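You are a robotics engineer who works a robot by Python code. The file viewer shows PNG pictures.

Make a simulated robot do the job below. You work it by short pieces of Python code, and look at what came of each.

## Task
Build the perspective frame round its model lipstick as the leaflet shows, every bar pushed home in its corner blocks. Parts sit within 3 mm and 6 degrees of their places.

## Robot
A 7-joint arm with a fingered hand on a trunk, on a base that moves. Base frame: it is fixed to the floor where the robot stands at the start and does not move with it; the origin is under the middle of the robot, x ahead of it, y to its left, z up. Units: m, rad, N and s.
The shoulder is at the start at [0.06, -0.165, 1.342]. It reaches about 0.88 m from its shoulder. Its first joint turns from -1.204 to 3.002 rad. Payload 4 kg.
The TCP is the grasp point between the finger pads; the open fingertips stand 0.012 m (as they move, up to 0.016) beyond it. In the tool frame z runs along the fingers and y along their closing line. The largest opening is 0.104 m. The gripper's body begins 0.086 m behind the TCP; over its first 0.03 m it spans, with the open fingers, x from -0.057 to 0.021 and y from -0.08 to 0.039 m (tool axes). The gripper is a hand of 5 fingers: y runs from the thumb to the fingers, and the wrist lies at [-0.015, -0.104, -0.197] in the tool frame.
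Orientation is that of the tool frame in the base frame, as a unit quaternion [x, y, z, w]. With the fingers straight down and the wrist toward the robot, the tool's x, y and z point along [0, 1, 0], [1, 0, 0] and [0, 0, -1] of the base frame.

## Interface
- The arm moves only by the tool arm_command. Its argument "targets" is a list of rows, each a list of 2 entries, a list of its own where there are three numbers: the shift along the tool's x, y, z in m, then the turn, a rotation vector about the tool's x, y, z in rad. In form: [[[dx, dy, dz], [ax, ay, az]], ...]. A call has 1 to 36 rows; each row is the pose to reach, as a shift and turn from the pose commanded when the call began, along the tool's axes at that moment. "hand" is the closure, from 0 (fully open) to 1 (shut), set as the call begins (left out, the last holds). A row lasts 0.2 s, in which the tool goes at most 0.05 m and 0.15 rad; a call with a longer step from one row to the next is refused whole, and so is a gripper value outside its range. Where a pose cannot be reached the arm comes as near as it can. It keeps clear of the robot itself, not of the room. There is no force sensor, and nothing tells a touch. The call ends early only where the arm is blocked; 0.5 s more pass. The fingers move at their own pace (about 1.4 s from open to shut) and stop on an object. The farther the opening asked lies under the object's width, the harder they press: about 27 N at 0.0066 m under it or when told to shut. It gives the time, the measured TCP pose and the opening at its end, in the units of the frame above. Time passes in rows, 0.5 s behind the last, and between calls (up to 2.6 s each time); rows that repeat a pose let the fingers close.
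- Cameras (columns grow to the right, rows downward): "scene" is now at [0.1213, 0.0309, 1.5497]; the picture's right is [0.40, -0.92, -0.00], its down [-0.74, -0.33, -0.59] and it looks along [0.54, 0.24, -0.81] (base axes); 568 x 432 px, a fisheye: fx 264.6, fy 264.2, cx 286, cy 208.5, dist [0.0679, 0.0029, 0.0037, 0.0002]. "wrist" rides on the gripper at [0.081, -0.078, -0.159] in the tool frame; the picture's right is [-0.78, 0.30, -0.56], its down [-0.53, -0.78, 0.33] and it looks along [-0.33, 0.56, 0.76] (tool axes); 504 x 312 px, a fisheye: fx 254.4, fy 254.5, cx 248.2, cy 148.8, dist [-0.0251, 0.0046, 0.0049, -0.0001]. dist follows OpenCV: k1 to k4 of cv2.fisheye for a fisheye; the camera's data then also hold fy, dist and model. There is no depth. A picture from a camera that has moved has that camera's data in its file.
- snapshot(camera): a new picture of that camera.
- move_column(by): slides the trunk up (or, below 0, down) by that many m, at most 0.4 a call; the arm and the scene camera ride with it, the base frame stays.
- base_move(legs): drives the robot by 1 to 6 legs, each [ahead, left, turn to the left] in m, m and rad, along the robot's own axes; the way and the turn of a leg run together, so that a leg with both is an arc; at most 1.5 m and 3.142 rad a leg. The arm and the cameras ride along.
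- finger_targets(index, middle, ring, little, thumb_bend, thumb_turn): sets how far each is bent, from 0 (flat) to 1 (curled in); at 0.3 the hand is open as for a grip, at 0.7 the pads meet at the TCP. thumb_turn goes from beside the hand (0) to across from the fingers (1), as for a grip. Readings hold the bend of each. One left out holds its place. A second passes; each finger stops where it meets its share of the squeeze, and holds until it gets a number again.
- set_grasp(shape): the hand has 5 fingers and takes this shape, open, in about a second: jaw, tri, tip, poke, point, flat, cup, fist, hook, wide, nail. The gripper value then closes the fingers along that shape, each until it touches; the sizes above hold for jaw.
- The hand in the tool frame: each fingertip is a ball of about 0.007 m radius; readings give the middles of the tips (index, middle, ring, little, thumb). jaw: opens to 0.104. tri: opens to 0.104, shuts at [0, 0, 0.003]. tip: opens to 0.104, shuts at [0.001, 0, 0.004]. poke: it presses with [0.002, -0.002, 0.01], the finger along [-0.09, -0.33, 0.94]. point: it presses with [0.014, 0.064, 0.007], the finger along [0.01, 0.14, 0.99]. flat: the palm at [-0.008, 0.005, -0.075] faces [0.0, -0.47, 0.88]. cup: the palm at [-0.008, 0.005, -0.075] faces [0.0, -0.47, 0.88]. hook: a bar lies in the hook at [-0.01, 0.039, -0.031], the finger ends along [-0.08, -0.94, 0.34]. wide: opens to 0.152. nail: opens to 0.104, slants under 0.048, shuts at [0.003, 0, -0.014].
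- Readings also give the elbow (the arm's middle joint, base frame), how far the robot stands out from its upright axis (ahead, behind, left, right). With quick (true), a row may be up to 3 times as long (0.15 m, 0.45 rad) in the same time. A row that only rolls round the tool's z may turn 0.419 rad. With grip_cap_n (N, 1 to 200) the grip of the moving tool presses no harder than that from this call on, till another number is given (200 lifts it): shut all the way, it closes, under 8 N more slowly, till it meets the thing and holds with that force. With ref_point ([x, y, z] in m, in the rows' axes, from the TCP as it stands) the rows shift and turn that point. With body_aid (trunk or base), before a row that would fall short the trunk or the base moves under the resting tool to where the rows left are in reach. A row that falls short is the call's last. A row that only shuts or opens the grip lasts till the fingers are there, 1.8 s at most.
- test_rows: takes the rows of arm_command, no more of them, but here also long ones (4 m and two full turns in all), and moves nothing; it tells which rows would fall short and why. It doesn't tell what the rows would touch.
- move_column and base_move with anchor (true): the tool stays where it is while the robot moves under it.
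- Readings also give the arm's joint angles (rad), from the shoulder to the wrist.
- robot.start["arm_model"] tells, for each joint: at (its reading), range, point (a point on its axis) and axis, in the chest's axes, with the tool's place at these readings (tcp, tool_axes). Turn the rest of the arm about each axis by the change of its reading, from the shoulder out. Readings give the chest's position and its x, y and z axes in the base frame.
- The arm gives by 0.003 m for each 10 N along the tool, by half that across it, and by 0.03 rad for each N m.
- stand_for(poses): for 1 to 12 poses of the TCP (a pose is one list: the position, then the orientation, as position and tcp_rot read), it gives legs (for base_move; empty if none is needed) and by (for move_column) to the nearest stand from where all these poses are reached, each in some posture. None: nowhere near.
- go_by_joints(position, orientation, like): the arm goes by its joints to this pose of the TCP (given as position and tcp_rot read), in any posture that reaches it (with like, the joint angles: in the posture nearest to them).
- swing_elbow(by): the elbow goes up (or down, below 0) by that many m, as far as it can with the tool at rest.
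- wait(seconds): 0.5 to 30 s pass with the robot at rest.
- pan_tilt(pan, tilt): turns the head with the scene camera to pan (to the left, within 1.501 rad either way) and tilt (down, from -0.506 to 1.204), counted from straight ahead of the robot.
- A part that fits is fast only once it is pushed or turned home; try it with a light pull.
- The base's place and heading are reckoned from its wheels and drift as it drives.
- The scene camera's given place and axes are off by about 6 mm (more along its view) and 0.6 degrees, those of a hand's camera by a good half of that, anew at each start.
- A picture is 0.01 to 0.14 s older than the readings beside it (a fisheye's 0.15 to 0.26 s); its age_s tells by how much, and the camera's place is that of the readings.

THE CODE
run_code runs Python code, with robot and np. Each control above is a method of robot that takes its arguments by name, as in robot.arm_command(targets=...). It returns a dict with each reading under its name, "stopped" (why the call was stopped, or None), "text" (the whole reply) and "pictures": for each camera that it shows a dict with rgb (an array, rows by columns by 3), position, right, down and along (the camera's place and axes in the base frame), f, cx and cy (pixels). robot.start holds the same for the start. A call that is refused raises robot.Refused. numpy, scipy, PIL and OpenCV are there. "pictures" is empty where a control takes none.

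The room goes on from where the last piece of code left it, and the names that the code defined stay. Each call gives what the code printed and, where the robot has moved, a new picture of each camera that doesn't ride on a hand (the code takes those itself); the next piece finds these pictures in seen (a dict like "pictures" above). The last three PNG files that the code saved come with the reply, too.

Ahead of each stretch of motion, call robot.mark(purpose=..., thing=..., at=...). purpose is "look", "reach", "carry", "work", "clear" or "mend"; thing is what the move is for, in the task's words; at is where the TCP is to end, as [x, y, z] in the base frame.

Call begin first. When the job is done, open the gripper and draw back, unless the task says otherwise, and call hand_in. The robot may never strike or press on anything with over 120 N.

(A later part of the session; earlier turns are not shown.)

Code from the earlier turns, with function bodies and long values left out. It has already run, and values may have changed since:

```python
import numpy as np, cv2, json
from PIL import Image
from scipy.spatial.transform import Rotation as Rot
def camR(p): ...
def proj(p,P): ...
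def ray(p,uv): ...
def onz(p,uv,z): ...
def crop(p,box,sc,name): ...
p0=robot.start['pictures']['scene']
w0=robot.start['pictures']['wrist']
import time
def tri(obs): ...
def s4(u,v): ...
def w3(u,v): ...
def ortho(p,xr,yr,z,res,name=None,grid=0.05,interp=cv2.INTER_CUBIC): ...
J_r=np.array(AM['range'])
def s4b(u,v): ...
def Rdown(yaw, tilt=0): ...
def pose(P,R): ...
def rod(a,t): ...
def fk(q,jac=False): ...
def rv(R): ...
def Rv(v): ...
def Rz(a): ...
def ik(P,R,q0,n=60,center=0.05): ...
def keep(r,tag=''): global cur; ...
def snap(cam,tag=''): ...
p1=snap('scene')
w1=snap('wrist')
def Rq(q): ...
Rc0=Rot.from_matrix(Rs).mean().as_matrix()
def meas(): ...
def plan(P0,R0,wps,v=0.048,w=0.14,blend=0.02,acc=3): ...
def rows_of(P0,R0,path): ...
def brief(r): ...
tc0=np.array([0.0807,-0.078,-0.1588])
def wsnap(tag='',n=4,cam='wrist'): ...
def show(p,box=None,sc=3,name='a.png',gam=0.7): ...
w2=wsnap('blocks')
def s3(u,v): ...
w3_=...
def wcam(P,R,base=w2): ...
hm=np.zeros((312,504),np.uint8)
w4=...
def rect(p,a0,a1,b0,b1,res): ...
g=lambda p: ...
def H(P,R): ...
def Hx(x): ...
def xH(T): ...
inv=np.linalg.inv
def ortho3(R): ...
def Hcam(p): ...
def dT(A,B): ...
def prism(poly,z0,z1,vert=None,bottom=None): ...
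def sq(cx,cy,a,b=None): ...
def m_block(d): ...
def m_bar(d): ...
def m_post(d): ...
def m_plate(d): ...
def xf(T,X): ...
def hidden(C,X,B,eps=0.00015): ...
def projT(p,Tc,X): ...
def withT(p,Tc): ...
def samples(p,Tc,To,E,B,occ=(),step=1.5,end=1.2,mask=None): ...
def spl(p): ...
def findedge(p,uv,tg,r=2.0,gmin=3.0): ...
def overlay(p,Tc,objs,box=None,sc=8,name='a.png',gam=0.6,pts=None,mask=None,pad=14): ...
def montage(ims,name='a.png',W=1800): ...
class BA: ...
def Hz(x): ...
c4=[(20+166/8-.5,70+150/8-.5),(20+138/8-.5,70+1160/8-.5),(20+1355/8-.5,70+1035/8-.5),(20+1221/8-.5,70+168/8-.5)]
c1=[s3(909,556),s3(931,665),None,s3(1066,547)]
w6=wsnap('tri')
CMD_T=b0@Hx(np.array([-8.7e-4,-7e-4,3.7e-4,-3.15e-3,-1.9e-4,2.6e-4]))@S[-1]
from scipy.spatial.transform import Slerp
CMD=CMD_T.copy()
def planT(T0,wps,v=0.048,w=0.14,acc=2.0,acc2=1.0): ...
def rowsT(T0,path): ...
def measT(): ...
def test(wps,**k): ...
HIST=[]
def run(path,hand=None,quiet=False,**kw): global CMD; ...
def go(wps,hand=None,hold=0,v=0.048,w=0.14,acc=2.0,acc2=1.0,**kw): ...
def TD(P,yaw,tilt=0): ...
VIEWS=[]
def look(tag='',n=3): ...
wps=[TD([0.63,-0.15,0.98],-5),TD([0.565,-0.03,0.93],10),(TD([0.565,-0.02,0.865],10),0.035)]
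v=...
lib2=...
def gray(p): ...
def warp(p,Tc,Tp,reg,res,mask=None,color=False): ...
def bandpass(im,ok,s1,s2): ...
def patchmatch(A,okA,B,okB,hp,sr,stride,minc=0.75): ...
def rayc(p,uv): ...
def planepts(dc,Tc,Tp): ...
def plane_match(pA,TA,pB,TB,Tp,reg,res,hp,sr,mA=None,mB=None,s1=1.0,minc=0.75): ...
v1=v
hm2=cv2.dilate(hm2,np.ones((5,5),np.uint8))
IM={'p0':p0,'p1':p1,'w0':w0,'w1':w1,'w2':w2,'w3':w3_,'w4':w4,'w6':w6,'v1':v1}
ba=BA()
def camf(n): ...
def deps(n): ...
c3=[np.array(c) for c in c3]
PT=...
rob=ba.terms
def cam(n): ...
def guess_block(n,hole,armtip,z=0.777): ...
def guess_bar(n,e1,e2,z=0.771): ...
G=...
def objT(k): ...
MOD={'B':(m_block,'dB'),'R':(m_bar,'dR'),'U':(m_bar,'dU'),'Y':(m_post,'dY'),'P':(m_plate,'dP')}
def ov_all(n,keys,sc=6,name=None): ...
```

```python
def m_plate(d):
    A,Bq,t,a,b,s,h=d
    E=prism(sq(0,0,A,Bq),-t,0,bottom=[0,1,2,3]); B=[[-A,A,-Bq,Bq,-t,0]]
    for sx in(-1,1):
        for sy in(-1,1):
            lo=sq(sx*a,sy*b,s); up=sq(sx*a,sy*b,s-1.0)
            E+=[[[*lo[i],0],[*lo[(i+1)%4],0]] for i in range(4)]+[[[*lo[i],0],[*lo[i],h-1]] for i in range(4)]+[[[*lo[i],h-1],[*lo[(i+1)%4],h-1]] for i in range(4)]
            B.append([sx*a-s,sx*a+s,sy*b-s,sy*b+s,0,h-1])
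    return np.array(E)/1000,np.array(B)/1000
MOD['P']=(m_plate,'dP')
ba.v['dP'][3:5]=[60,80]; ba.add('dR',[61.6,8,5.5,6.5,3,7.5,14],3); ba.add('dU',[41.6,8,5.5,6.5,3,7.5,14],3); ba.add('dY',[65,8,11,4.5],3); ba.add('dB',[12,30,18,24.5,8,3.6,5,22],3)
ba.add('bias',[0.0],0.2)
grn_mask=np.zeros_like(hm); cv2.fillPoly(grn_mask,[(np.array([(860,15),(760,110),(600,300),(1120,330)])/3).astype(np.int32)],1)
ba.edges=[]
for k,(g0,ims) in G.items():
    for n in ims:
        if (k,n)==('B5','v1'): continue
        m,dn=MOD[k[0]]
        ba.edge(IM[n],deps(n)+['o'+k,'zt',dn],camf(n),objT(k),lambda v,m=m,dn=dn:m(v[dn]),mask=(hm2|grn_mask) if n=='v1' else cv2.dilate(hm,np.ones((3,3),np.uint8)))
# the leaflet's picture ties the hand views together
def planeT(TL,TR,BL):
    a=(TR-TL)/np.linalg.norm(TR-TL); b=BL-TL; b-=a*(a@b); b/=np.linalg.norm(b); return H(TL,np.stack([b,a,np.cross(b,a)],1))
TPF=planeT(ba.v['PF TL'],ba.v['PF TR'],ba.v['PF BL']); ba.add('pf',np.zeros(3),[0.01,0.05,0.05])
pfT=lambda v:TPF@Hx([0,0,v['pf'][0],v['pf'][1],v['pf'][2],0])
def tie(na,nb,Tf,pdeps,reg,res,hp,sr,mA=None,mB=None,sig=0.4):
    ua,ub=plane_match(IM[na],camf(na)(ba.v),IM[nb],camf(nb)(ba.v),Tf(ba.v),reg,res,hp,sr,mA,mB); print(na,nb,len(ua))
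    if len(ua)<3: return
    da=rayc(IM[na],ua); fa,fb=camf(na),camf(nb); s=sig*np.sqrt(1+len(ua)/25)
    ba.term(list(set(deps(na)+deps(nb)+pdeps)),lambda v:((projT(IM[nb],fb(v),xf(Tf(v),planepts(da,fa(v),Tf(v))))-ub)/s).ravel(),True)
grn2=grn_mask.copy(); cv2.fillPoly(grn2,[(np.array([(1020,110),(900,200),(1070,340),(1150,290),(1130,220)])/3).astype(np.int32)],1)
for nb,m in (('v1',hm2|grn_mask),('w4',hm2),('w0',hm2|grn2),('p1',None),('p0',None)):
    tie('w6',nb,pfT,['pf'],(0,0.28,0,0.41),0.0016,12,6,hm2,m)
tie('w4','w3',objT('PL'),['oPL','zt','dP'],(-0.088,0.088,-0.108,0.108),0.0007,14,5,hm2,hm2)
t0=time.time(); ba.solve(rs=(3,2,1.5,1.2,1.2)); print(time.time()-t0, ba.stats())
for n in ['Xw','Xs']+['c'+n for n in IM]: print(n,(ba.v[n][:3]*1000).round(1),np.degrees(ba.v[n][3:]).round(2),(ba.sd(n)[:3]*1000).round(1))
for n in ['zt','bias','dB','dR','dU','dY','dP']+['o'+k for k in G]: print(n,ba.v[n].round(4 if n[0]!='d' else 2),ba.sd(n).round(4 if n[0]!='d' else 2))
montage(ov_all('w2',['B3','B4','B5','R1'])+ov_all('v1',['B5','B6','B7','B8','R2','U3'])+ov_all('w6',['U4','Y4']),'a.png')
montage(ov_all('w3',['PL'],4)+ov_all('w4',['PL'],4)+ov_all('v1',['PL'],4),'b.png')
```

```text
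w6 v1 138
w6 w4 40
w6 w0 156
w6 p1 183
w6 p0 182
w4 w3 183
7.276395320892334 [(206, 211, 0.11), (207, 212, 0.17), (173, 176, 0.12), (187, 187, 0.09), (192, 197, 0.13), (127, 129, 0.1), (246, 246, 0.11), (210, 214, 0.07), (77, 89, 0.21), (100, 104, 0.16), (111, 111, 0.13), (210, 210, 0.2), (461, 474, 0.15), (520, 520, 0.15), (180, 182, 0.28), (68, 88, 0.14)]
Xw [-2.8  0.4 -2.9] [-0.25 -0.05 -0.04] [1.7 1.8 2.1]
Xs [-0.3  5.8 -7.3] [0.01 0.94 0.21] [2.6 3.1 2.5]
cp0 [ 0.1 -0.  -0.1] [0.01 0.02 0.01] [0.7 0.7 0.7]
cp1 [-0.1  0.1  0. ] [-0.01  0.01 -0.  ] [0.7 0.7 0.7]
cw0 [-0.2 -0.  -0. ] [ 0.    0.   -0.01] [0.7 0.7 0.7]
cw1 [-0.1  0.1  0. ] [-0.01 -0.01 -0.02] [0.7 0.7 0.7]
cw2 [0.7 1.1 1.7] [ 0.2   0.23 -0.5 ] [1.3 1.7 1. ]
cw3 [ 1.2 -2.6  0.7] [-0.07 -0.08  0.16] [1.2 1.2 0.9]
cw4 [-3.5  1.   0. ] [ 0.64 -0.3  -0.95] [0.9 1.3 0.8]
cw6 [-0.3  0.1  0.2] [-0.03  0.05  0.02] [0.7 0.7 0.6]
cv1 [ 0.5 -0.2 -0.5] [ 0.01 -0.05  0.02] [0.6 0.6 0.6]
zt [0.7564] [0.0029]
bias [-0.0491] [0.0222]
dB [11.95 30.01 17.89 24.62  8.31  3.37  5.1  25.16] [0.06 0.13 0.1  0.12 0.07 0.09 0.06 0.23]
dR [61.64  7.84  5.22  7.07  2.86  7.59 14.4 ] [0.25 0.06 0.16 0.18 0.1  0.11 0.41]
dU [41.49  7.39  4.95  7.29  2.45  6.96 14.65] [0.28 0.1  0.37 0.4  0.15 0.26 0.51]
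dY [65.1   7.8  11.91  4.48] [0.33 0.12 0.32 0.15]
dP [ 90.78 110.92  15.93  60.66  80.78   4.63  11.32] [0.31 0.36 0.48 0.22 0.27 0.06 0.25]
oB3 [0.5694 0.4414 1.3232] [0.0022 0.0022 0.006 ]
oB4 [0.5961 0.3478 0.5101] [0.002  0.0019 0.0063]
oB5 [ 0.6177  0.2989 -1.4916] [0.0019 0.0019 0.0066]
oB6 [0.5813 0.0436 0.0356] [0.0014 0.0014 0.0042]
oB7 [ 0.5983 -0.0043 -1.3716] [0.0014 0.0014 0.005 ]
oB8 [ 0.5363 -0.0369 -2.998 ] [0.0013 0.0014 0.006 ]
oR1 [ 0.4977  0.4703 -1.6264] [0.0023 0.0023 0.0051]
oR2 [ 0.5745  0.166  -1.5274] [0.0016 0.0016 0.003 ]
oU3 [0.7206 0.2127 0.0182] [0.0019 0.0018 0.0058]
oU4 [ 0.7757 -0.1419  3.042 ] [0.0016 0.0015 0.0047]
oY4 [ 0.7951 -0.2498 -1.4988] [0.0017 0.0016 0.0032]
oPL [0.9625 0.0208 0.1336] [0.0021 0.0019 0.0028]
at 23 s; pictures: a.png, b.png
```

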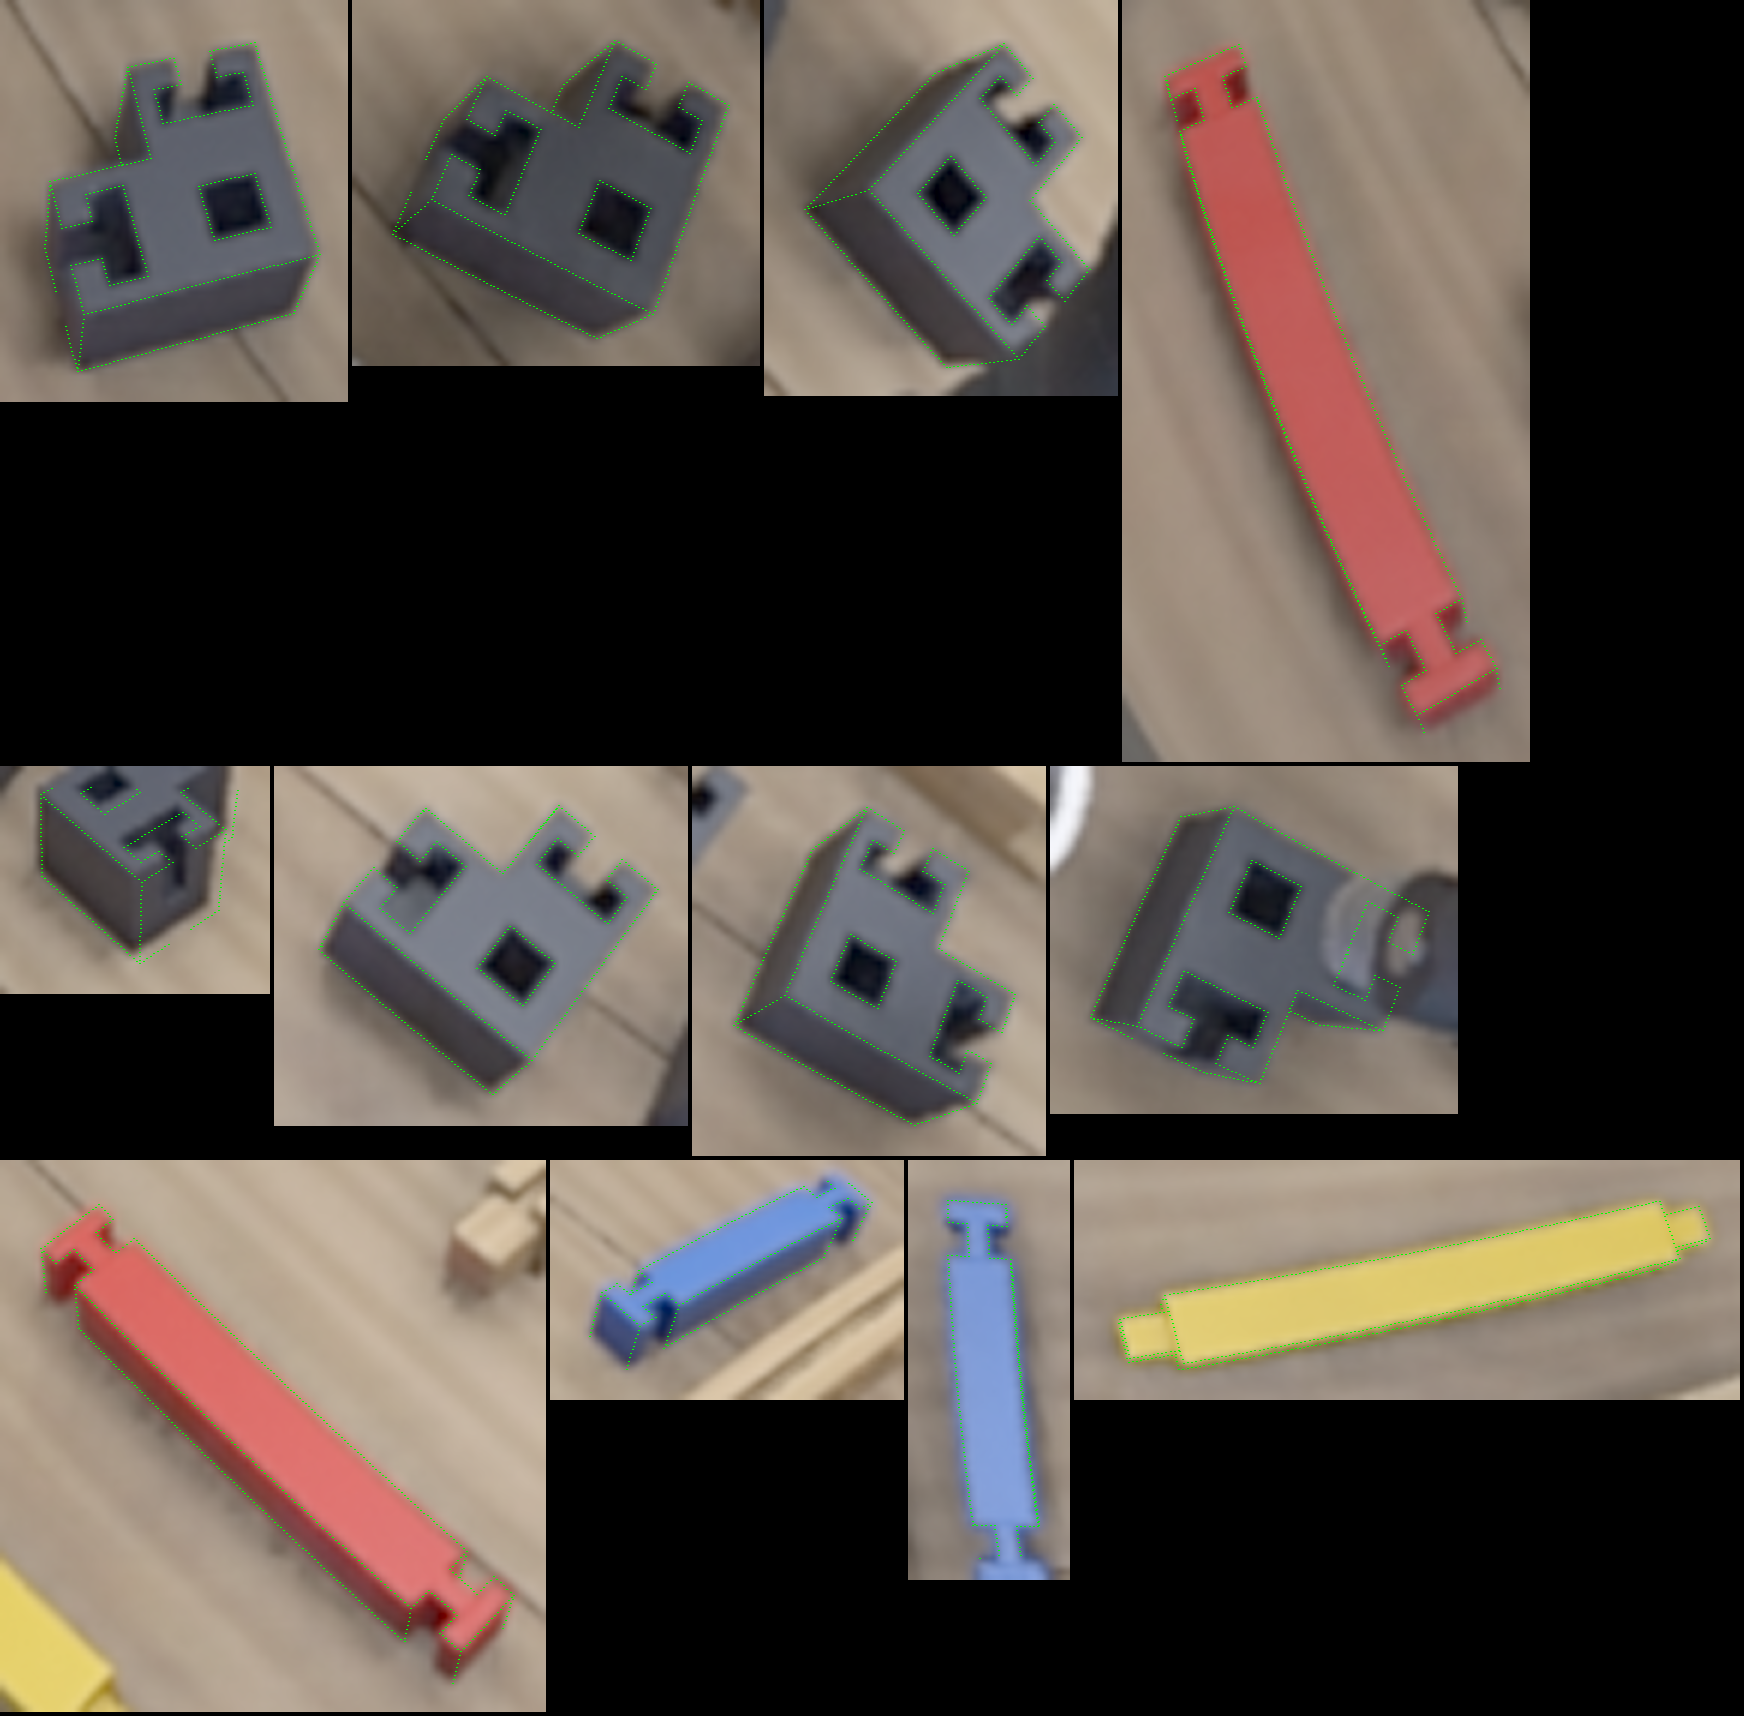

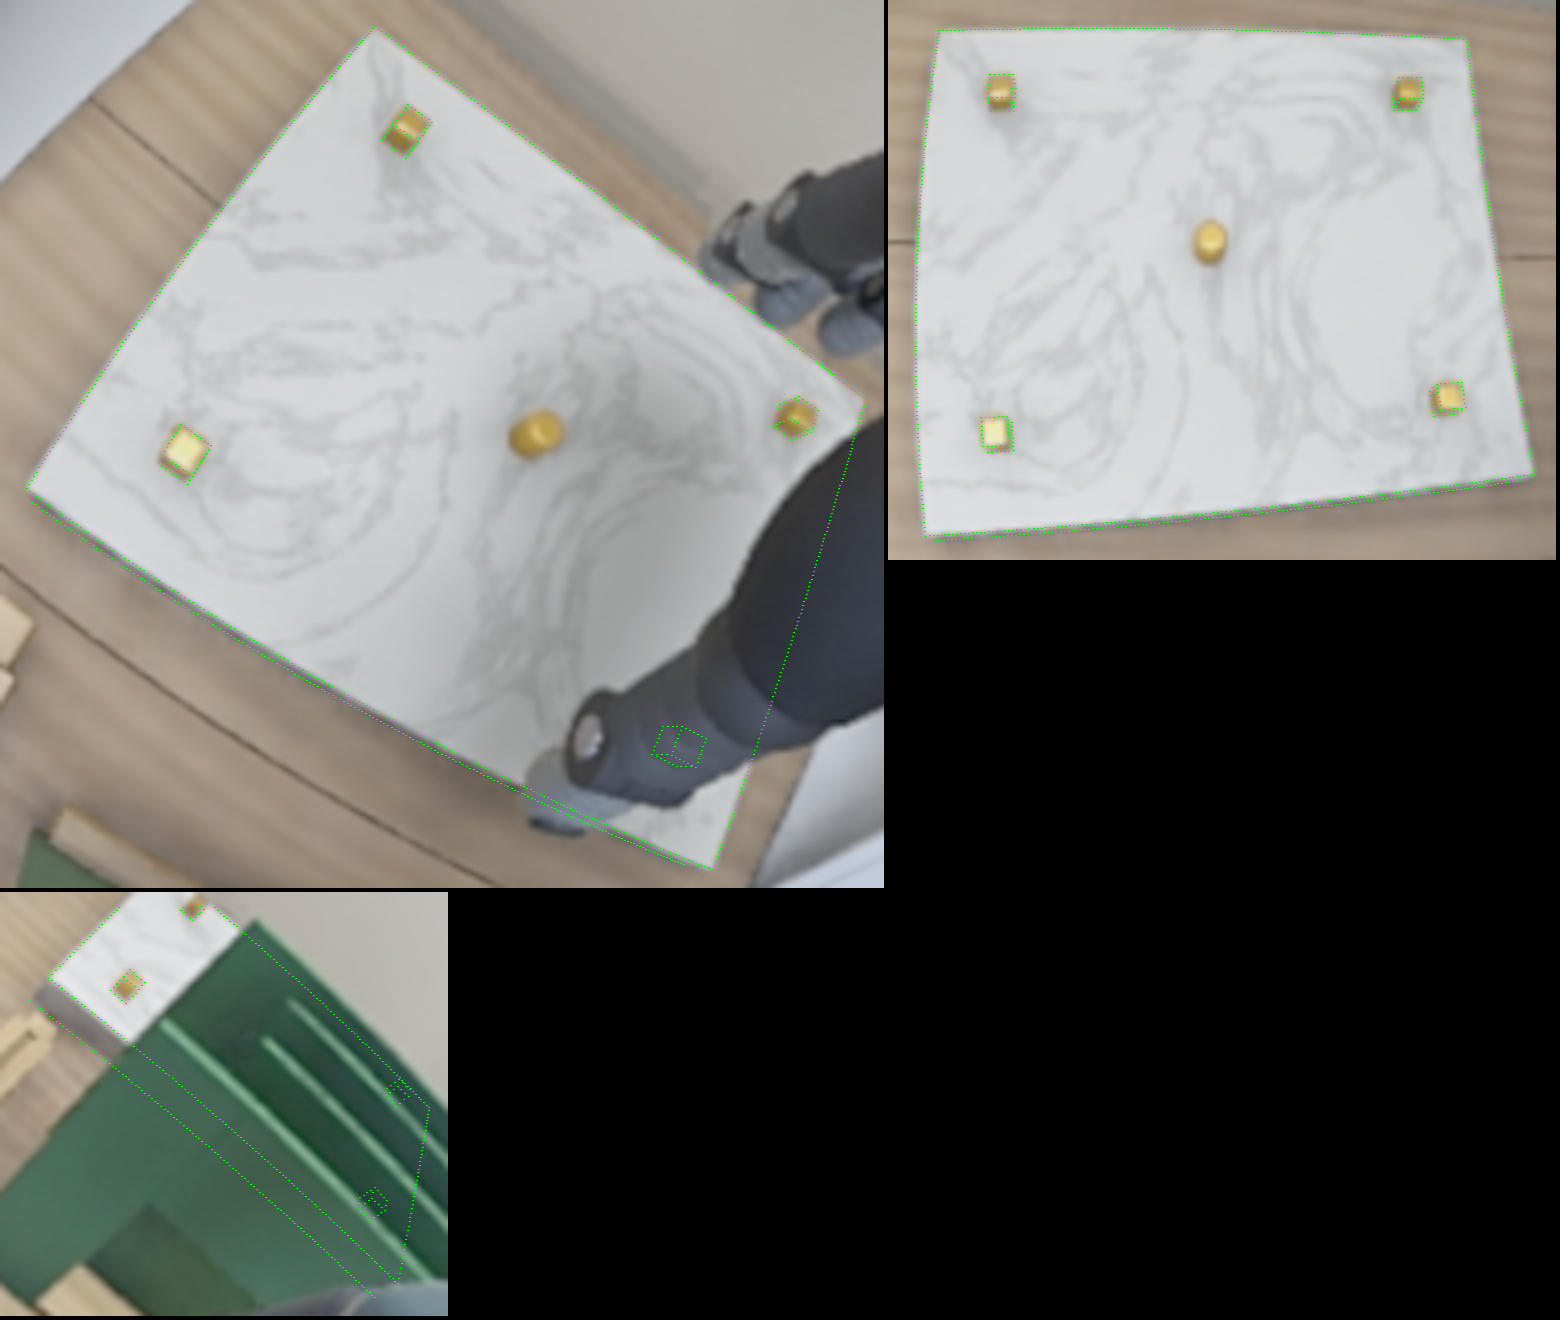

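```python
def camX(v=None): return H(tc0,Rc0)@Hx((v or ba.v)['Xw'])
def tips_overlay(p,X,box,sc=10,gam=0.55):
    im=show(p,box,sc,None,gam).copy()
    for t in p['rd']['fingertips']:
        t=np.array(t); d=t-X[:3,3]; d/=np.linalg.norm(d); a=np.cross(d,[0,0,1]);a/=np.linalg.norm(a);b=np.cross(d,a); th=np.linspace(0,6.28,60)
        uv=projT(p,X,np.vstack([t,t+0.007*(np.cos(th)[:,None]*a+np.sin(th)[:,None]*b)]))
        for u in ((uv-box[:2]+.5)*sc-.5).round().astype(int): cv2.circle(im,tuple(map(int,u)),1,(0,255,0),-1)
    return im
X=camX()
montage([tips_overlay(p,X,b) for p,bs in ((v1,[(235,105,300,170),(200,220,260,275)]),(w6,[(240,100,300,160),(200,230,260,285)]),(w3_,[(240,100,310,165),(200,230,260,285)])) for b in bs],'a.png',1950)
```

```text
at 23 s; pictures: a.png
```

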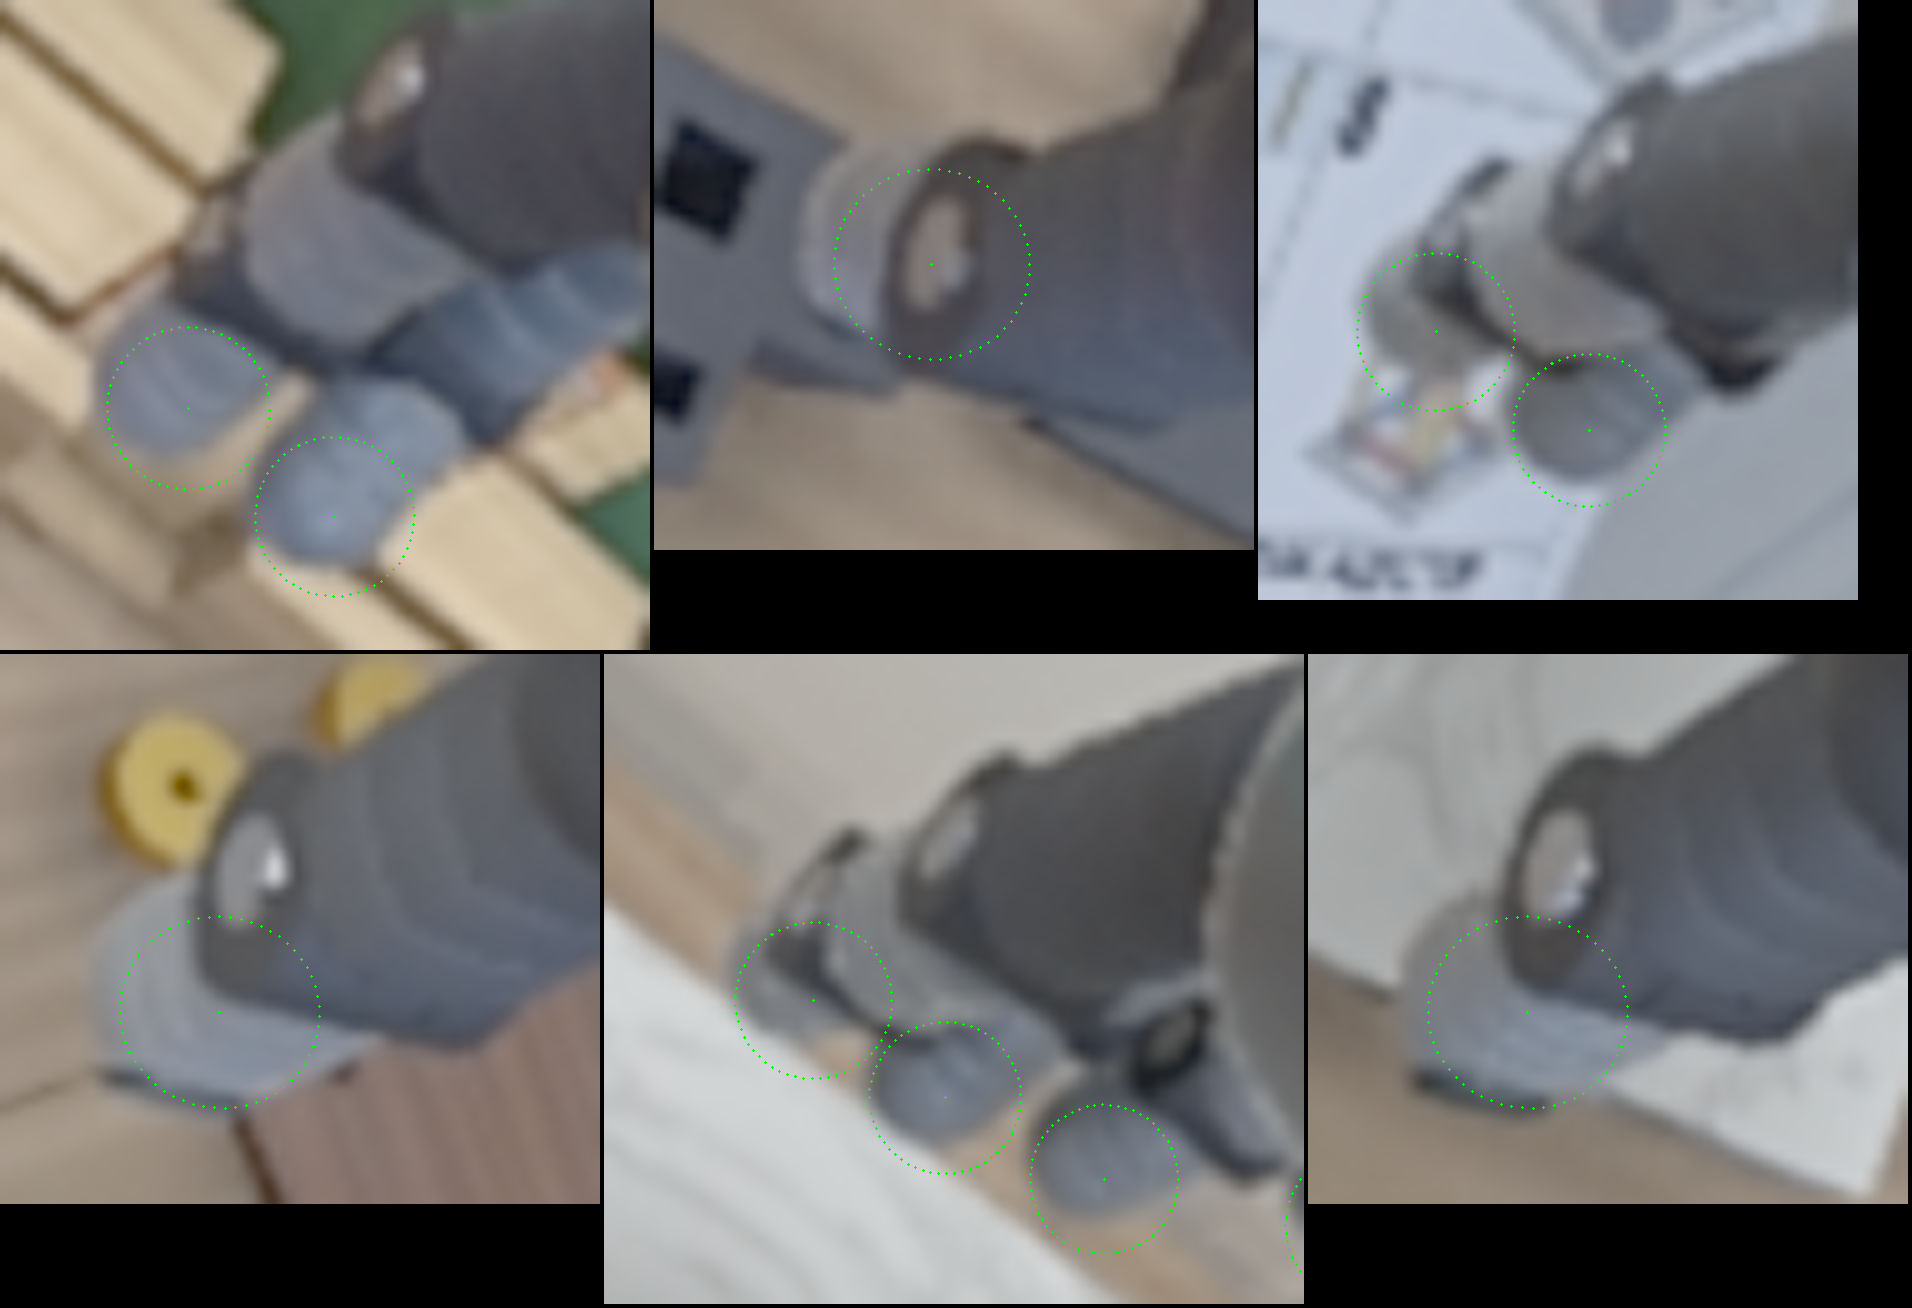

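```python
Xn=camX()
for p,offs in ((v1,{0:(-0.8,-3.0),1:(-0.4,-3.0),4:(-2,-1.5)}),(w6,{1:(-0.4,-2.3),4:(-1.3,-0.8)}),(w3_,{1:(-0.3,-2.8),2:(-0.3,-3),4:(-1.5,-0.8)})):
    for i,o in offs.items():
        t=np.array(p['rd']['fingertips'][i]); uv=projT(p,Xn,t[None])[0]+o
        ba.term(['Xw'],lambda v,t=t,uv=uv,p=p,i=i:(projT(p,camX(v),t[None])[0]-uv)/(2.5 if i<4 else 3))
ba.add('dP',[90,110,18,60,80,4.6,11.5],[0.15,0.15,3,0.01,0.01,0.5,2])
ba.solve(rs=(1.5,1.2,1.2))
def rep(names):
    for n in names:
        if n[0] in 'Xc': print(n,(ba.v[n][:3]*1000).round(1),np.degrees(ba.v[n][3:]).round(2),(ba.sd(n)[:3]*1000).round(1))
        else: print(n,ba.v[n].round(4 if n[0]!='d' else 2),ba.sd(n).round(4 if n[0]!='d' else 2))
rep(['Xw','Xs','cv1','cw6','zt','bias','dB','dR','dY','dP','oPL','oB6','oB7','oB8','CO TL','CO TR','CO BR','PF TL','PF BL','tab FL','tab BL','case top'])
c=cam('w3'); print('CO foot',onz(c,[w3(384,197),w3(247,108),w3(165,170)],0.759).round(3))
c=cam('w4'); print('PF foot',onz(c,[w3(591,279),w3(710,315),w3(712,368)],0.759).round(3),'back edge',onz(c,[w3(100,211),w3(500,240)],0.7565).round(3))
ortho(cam('p1'),(0.4,1.1),(0.3,0.85),0.765,0.0005,'a.png',0.05);
```

```text
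Xw [-2.   2.2 -2.5] [-0.28 -0.06 -0.01] [0.7 0.9 1.6]
Xs [ 2.7  6.3 -5.1] [-0.06  0.88  0.26] [2.4 2.7 2.1]
cv1 [ 0.7 -0.5 -0.4] [ 0.04 -0.04  0.02] [0.6 0.6 0.6]
cw6 [-0.6  0.4 -0. ] [-0.06  0.04  0.  ] [0.6 0.6 0.6]
zt [0.758] [0.0016]
bias [-0.0244] [0.022]
dB [11.87 29.79 17.72 24.46  8.28  3.38  5.09 25.1 ] [0.05 0.11 0.09 0.11 0.07 0.09 0.05 0.23]
dR [61.21  7.78  5.13  7.09  2.82  7.52 14.4 ] [0.21 0.06 0.16 0.18 0.1  0.11 0.4 ]
dY [64.61  7.72 11.82  4.43] [0.28 0.11 0.32 0.15]
dP [ 90.02 110.02  15.83  60.    80.     4.68  11.66] [0.09 0.1  0.45 0.01 0.01 0.06 0.23]
oPL [0.9588 0.0192 0.1331] [0.0011 0.0014 0.0026]
oB6 [0.5802 0.0418 0.0353] [0.0011 0.001  0.004 ]
oB7 [ 0.597  -0.0056 -1.3716] [0.001  0.001  0.0048]
oB8 [ 0.5355 -0.038  -2.9986] [0.001  0.001  0.0059]
CO TL [0.9302 0.6049 1.0239] [0.0045 0.0027 0.0029]
CO TR [0.9601 0.1897 1.0265] [0.0032 0.0018 0.0022]
CO BR [0.8144 0.1795 0.7588] [0.0014 0.0014 0.002 ]
PF TL [ 1.0371 -0.1302  1.0224] [0.0017 0.0018 0.0016]
PF BL [ 0.885  -0.1298  0.7621] [0.0011 0.0015 0.0021]
tab FL [0.4234 0.7298 0.7554] [0.0037 0.0032 0.0045]
tab BL [1.0277 0.7786 0.754 ] [0.0068 0.0042 0.0049]
case top [746.1 699.1 849.5] [] [4.1 2.7 3.4]
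CO foot [[1.006 0.192 0.759]
 [0.989 0.274 0.759]
 [0.939 0.27  0.759]]
PF foot [[ 1.077 -0.13   0.759]
 [ 1.068 -0.214  0.759]
 [ 1.03  -0.211  0.759]] back edge [[ 1.076  0.169  0.756]
 [ 1.095 -0.072  0.756]]
at 23 s; pictures: a.png
```

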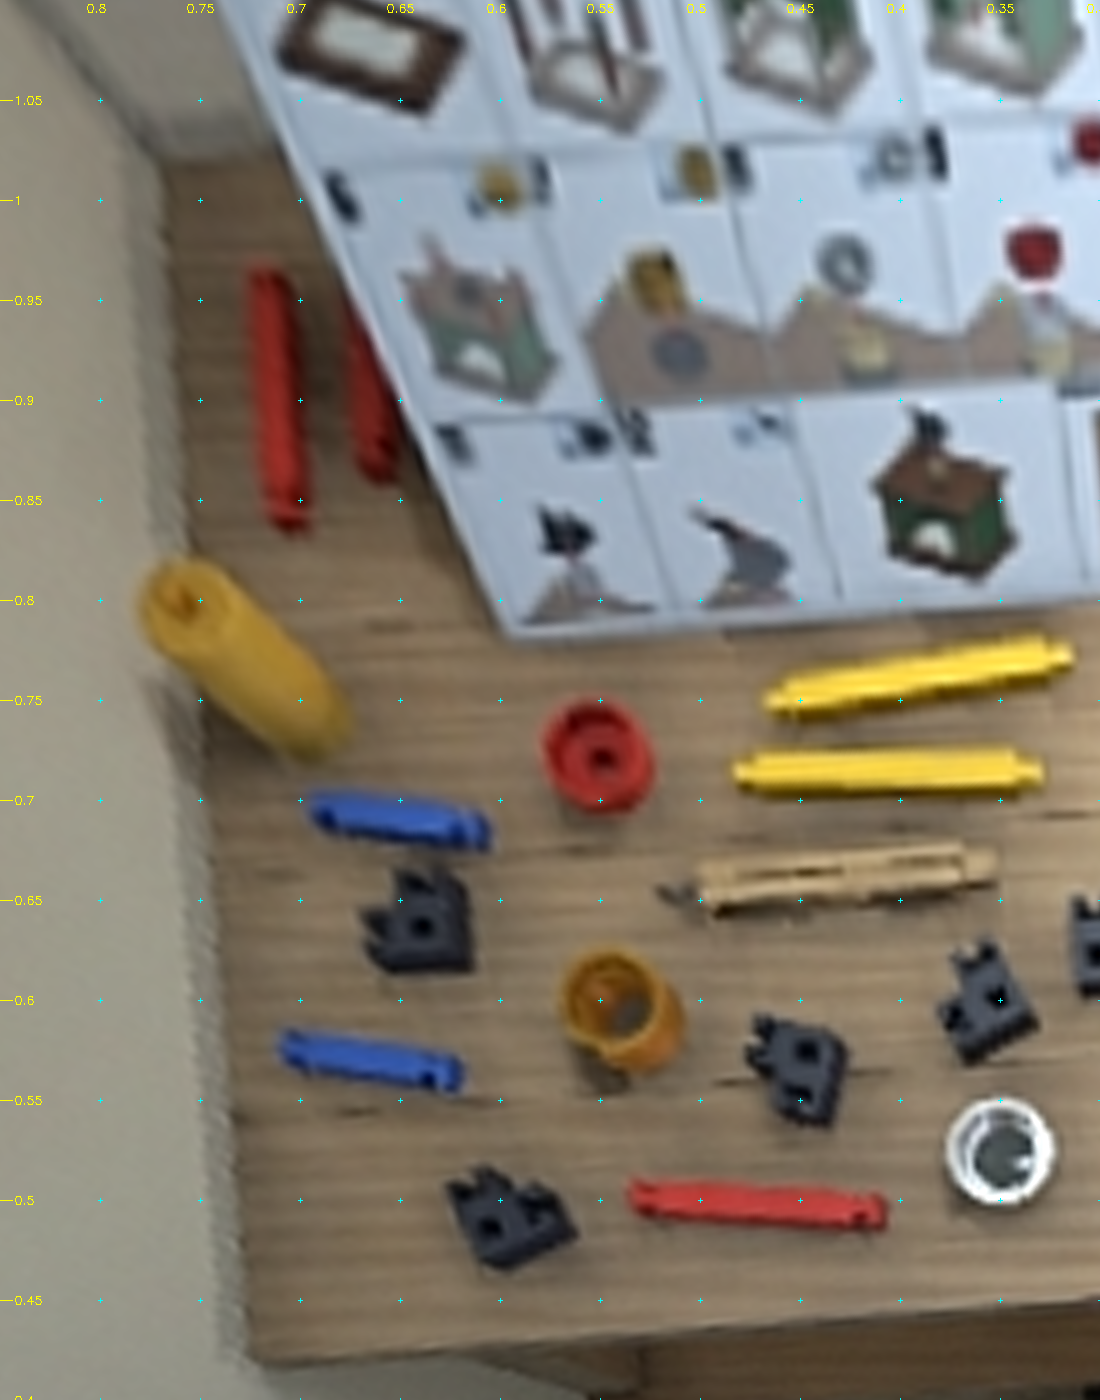

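```python
lib3=r'''
def seg(a,b,ra,rb,n): 
    t=np.linspace(0,1,n)[:,None]; return np.c_[np.array(a)*(1-t)+np.array(b)*t,ra*(1-t)+rb*t]
def hand_spheres(w,shape='tri'):
    S=[];N=[]
    def add(s,n): S.append(s); N.extend([n]*len(s))
    ty=w/2+0.007; pip=(0.043+0.36*ty if ty>0.02 else 0.041+0.4*ty,-0.020-0.25*ty)
    xs={'tri':[(0.009,0.012),(-0.009,-0.008)],'tip':[(0.002,0.012)],'jaw':[(0.006,0.012),(-0.011,-0.008),(-0.028,-0.028),(-0.043,-0.046)]}[shape]
    for xt,xm in xs:
        zt_=0.004 if xt>-0.02 else (0 if xt>-0.035 else -0.015)
        dip=(xt,ty+0.55*(pip[0]-ty)-0.003,zt_-0.013)
        add(seg((xt,ty,zt_),dip,0.007,0.008,4),'tip'); add(seg(dip,(xt*.7+xm*.3,pip[0],pip[1]+zt_-0.004),0.008,0.009,3),'finger'); add(seg((xt*.7+xm*.3,pip[0],pip[1]+zt_-0.004),(xm,0.029,-0.065),0.009,0.012,5),'finger')
    for x in {'tri':[-0.027,-0.044],'tip':[-0.009,-0.027,-0.044],'jaw':[]}[shape]:
        add(seg((x,0.029,-0.065),(x,0.015,-0.023),0.012,0.01,5),'curled'); add(seg((x,0.015,-0.023),(x,-0.008,-0.035),0.01,0.009,3),'curled'); add(seg((x,-0.008,-0.035),(x,-0.008,-0.055),0.009,0.008,3),'curled')
    ip=(0,-min(0.056,ty+0.016),-0.02); mp=(0.002,-min(0.054,0.036+0.3*ty),-0.055)
    add(seg((0,-ty,0.003),ip,0.008,0.01,4),'tip'); add(seg(ip,mp,0.01,0.014,5),'thumb'); add(seg(mp,(0.002,-0.04,-0.1),0.014,0.021,5),'thumb')
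    for x in(0.006,-0.017,-0.04): add(seg((x,0.023,-0.072),(x*.6-0.007,-0.04,-0.125),0.018,0.026,6),'palm')
    add(seg((-0.015,-0.055,-0.135),(-0.015,-0.085,-0.172),0.04,0.046,3),'wrist'); add(np.array([[-0.015,-0.104,-0.197,0.058]]),'wrist')
    add(np.array([[0.085,-0.084,-0.168,0.026]]),'camera'); add(seg((0.02,-0.075,-0.16),(0.085,-0.084,-0.168),0.01,0.01,5),'camera')
    return np.vstack(S),np.array(N)
def boxT(c,half,R=np.eye(3)): return (H(np.array(c,float),R),np.array(half,float))
def boardbox(TL,TR,BL,th=0.004):
    T=planeT(TL,TR,BL); Lb=(BL-TL)@T[:3,0]; La=np.linalg.norm(TR-TL)
    return (T@H([Lb/2,La/2,-th],np.eye(3)),np.array([Lb/2,La/2,th]))
def sdbox(X,b):
    Q=np.abs(xf(inv(b[0]),X))-b[1]; return np.linalg.norm(np.maximum(Q,0),axis=1)+np.minimum(Q.max(1),0)
def clearance(T,w,env,shape='tri',arm=None,skip=(),top=2,extra=None):
    S,N=hand_spheres(w,shape)
    if extra is not None: S=np.vstack([S,extra]); N=np.r_[N,['held']*len(extra)]
    X=xf(T,S[:,:3]); r=S[:,3]
    if arm is not None:
        A=np.vstack([seg(arm[5],arm[3],0.04,0.052,8),seg(arm[3],arm[1],0.058,0.055,7)]); X=np.vstack([X,A[:,:3]]); r=np.r_[r,A[:,3]]; N=np.r_[N,['forearm']*8,['upper']*7]
    out=[]
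    for n,b in env.items():
        if n in skip: continue
        d=sdbox(X,b)-r; i=d.argmin(); out.append((round(d[i]*1000),n,str(N[i])))
    return sorted(out)[:top]
def reach(T,st,q0=None):
    bx,by,hd,cz=st; Tch=H([bx,by,cz],Rz(hd)); Tc=inv(Tch)@T; best=None
    for q in ([q0] if q0 is not None else [[0.2,0.7,0.3,1.3,0.3,-0.9,0.2],[0.7,0.3,0.9,1.0,-1,-1.4,1.3],[0.3,0.9,0,1.0,1.4,-1.3,-1.5]]):
        q,ep,er,pts=ik(Tc[:3,3],Tc[:3,:3],q,n=40)
        m=np.minimum(q-J_r[:,0],J_r[:,1]-q).min()
        sc=-(ep*100+er*10)+min(m,0.3)
        if best is None or sc>best[0]: best=(sc,q,ep,er,xf(Tch,pts),m)
        if sc>0.25: break
    return best[1:]
'''
open('lib3.py','w').write(lib3); exec(lib3)
V=ba.v; ZT=0.7575; TA=4.7
ENV={'table':boxT([0.757,0.06,ZT-0.02],[0.305,0.68,0.02],Rz(TA)),
'CO':boardbox(V['CO TL'],V['CO TR'],V['CO TL']+V['CO BR']-V['CO TR']),'PF':boardbox(V['PF TL'],V['PF TR'],V['PF BL']),
'COprop':boxT([0.955,0.40,0.86],[0.03,0.135,0.10],Rz(4)),'PFprop':boxT([1.05,-0.34,0.86],[0.025,0.13,0.10]),
'green':boxT([0.753,-0.024,0.824],[0.05,0.09,0.067],Rz(4.5)),'rack':boxT([0.73,-0.025,0.772],[0.085,0.085,0.016],Rz(4.5)),
'back':boxT([1.105+0.05,0.0,1.2],[0.05,2,1.2],Rz(TA)),'left':boxT([0.72,0.775+0.05,1.2],[2,0.05,1.2],Rz(TA))}
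TPL=objT('PL')(V); print(TPL.round(4))
CORN={'FL':(0.06,0.08,180),'FR':(0.06,-0.08,90),'NL':(-0.06,0.08,-90),'NR':(-0.06,-0.08,0)}
def cornerT(c,z=0,TP=None):
    x,y,a=CORN[c]; return (TPL if TP is None else TP)@H([x,y,z],Rz(a))
def gripT(P,yaw,lean=0,roll=0):
    """tool pose in a part's frame; lean turns about the closing line (+: wrist toward tool +x side), roll about tool x"""
    return H(np.array(P,float),Rdown(yaw)@rod([0,1,0],np.radians(-lean))@rod([1,0,0],np.radians(roll)))
# block grips (block frame, arms along +x,+y): (TCP, yaw, width)
GB={'thumb@x':([0.009,0.0075,0.016],180,0.042),'thumb@y':([0.0075,0.009,0.016],-90,0.042),'fing@x':([0.009,0,0.016],0,0.042),'fing@y':([0,0.009,0.016],90,0.042),'diag':([0.004,0.004,0.016],-135,0.034)}
ST=(0.190,0.165,45.15)
for c in CORN:
    for n,(P,yaw,w) in GB.items():
        for lean in (0,-15,15):
            T=cornerT(c)@gripT(P,yaw,lean); q,ep,er,pts,m=reach(T,ST+(1.24,))
            cl=clearance(T,w+0.012,ENV,arm=pts,skip=('table',))
            if ep<0.001 and cl[0][0]>5: print(c,n,'yaw %.0f'%np.degrees(np.arctan2(T[1,1],T[0,1])),'lean',lean,q.round(2),'margin %.2f'%m,cl)
```

```text
[[ 0.9912 -0.1327  0.      0.9588]
 [ 0.1327  0.9912  0.      0.0192]
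 [ 0.      0.      1.      0.7739]
 [ 0.      0.      0.      1.    ]]
FL thumb@x yaw 8 lean -15 [ 0.34  0.76  0.31  0.83  0.83 -0.86 -0.05] margin 0.80 [(32, 'back', 'finger'), (38, 'CO', 'camera')]
FL diag yaw 53 lean 0 [ 0.81  0.78  0.45  0.25  0.77 -1.04 -1.29] margin 0.22 [(28, 'back', 'curled'), (78, 'CO', 'camera')]
FL diag yaw 53 lean 15 [ 0.38  0.86 -0.    0.83  1.1  -0.8  -0.91] margin 0.79 [(41, 'back', 'curled'), (55, 'green', 'camera')]
FR thumb@x yaw -82 lean -15 [ 0.73  0.62  0.73  0.49 -0.78 -1.09  1.64] margin 0.46 [(28, 'back', 'camera'), (41, 'PF', 'palm')]
FR thumb@y yaw 8 lean 0 [ 0.38  0.9   0.31  0.58  0.82 -0.78 -0.32] margin 0.54 [(23, 'PF', 'palm'), (25, 'back', 'finger')]
FR thumb@y yaw 8 lean 15 [ 0.32  0.87  0.22  0.76  0.46 -0.79 -0.04] margin 0.72 [(25, 'back', 'finger'), (55, 'PF', 'palm')]
FR diag yaw -37 lean 0 [ 0.55  0.74  0.47  0.6  -0.15 -0.95  0.75] margin 0.57 [(29, 'back', 'finger'), (41, 'PF', 'palm')]
FR diag yaw -37 lean -15 [ 0.36  0.71  0.63  0.78  0.11 -0.85  0.71] margin 0.74 [(22, 'PF', 'palm'), (34, 'back', 'finger')]
NL thumb@x yaw 98 lean 0 [ 0.43  0.93 -0.03  0.63  1.51 -1.44 -1.74] margin 0.57 [(41, 'CO', 'finger'), (44, 'green', 'camera')]
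NL thumb@x yaw 98 lean 15 [ 0.05  0.92  0.21  1.01  1.56 -1.2  -1.74] margin 0.81 [(13, 'green', 'camera'), (40, 'CO', 'finger')]
NL fing@y yaw 8 lean 0 [-0.07  0.66  0.38  1.48  0.43 -1.04  0.35] margin 0.96 [(20, 'green', 'wrist'), (39, 'rack', 'tip')]
NL fing@y yaw 8 lean -15 [-0.11  0.65  0.5   1.4   0.76 -0.95  0.2 ] margin 1.05 [(13, 'green', 'wrist'), (38, 'rack', 'tip')]
NL fing@y yaw 8 lean 15 [ 0.    0.63  0.26  1.5   0.13 -1.17  0.39] margin 0.84 [(26, 'green', 'wrist'), (41, 'rack', 'tip')]
NR thumb@y yaw -82 lean 0 [ 0.53  0.42  0.91  1.01 -0.8  -1.44  1.27] margin 0.57 [(8, 'PF', 'finger'), (48, 'green', 'forearm')]
NR thumb@y yaw -82 lean -15 [ 0.41  0.29  0.98  1.26 -0.72 -1.27  1.33] margin 0.69 [(9, 'PF', 'finger'), (21, 'green', 'palm')]
NR thumb@y yaw -82 lean 15 [ 0.69  0.6   0.71  0.58 -0.77 -1.55  1.3 ] margin 0.46 [(9, 'PF', 'finger'), (46, 'back', 'camera')]
NR fing@x yaw 8 lean 0 [-0.19  0.75  0.68  1.22  0.75 -0.93 -0.1 ] margin 0.96 [(9, 'PF', 'palm'), (25, 'green', 'wrist')]
NR fing@x yaw 8 lean 15 [-0.18  0.72  0.58  1.33  0.4  -0.96  0.07] margin 0.97 [(19, 'green', 'camera'), (20, 'PF', 'curled')]
NR fing@y yaw 98 lean 15 [ 0.18  1.01  0.36  0.51  1.54 -1.41 -2.17] margin 0.47 [(12, 'PF', 'tip'), (36, 'green', 'camera')]
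NR diag yaw -127 lean -15 [ 0.76  0.46  1.09  0.7  -1.17 -1.54  2.13] margin 0.47 [(26, 'PF', 'tip'), (31, 'green', 'palm')]
at 23 s; pictures: none, as the robot has not moved
```

```python
def og(p,xr,yr,z,res,name,gam=0.6,grid=0.02):
    im=ortho(p,xr,yr,z,res,None,grid); im=(255*(im/255)**gam).astype(np.uint8)
    if name: Image.fromarray(im).save(name)
    return im
montage([og(cam('p0'),(0.46,0.7),(-0.2,0.16),0.76,0.0004,None),og(cam('v1'),(0.46,0.7),(-0.2,0.16),0.76,0.0004,None)],'a.png',1900)
show(v1,(225,200,330,300),10,'b.png',0.5)
crop(p0,(360,235,400,280),24,'c.png');
```

```text
at 23 s; pictures: a.png, b.png, c.png
```

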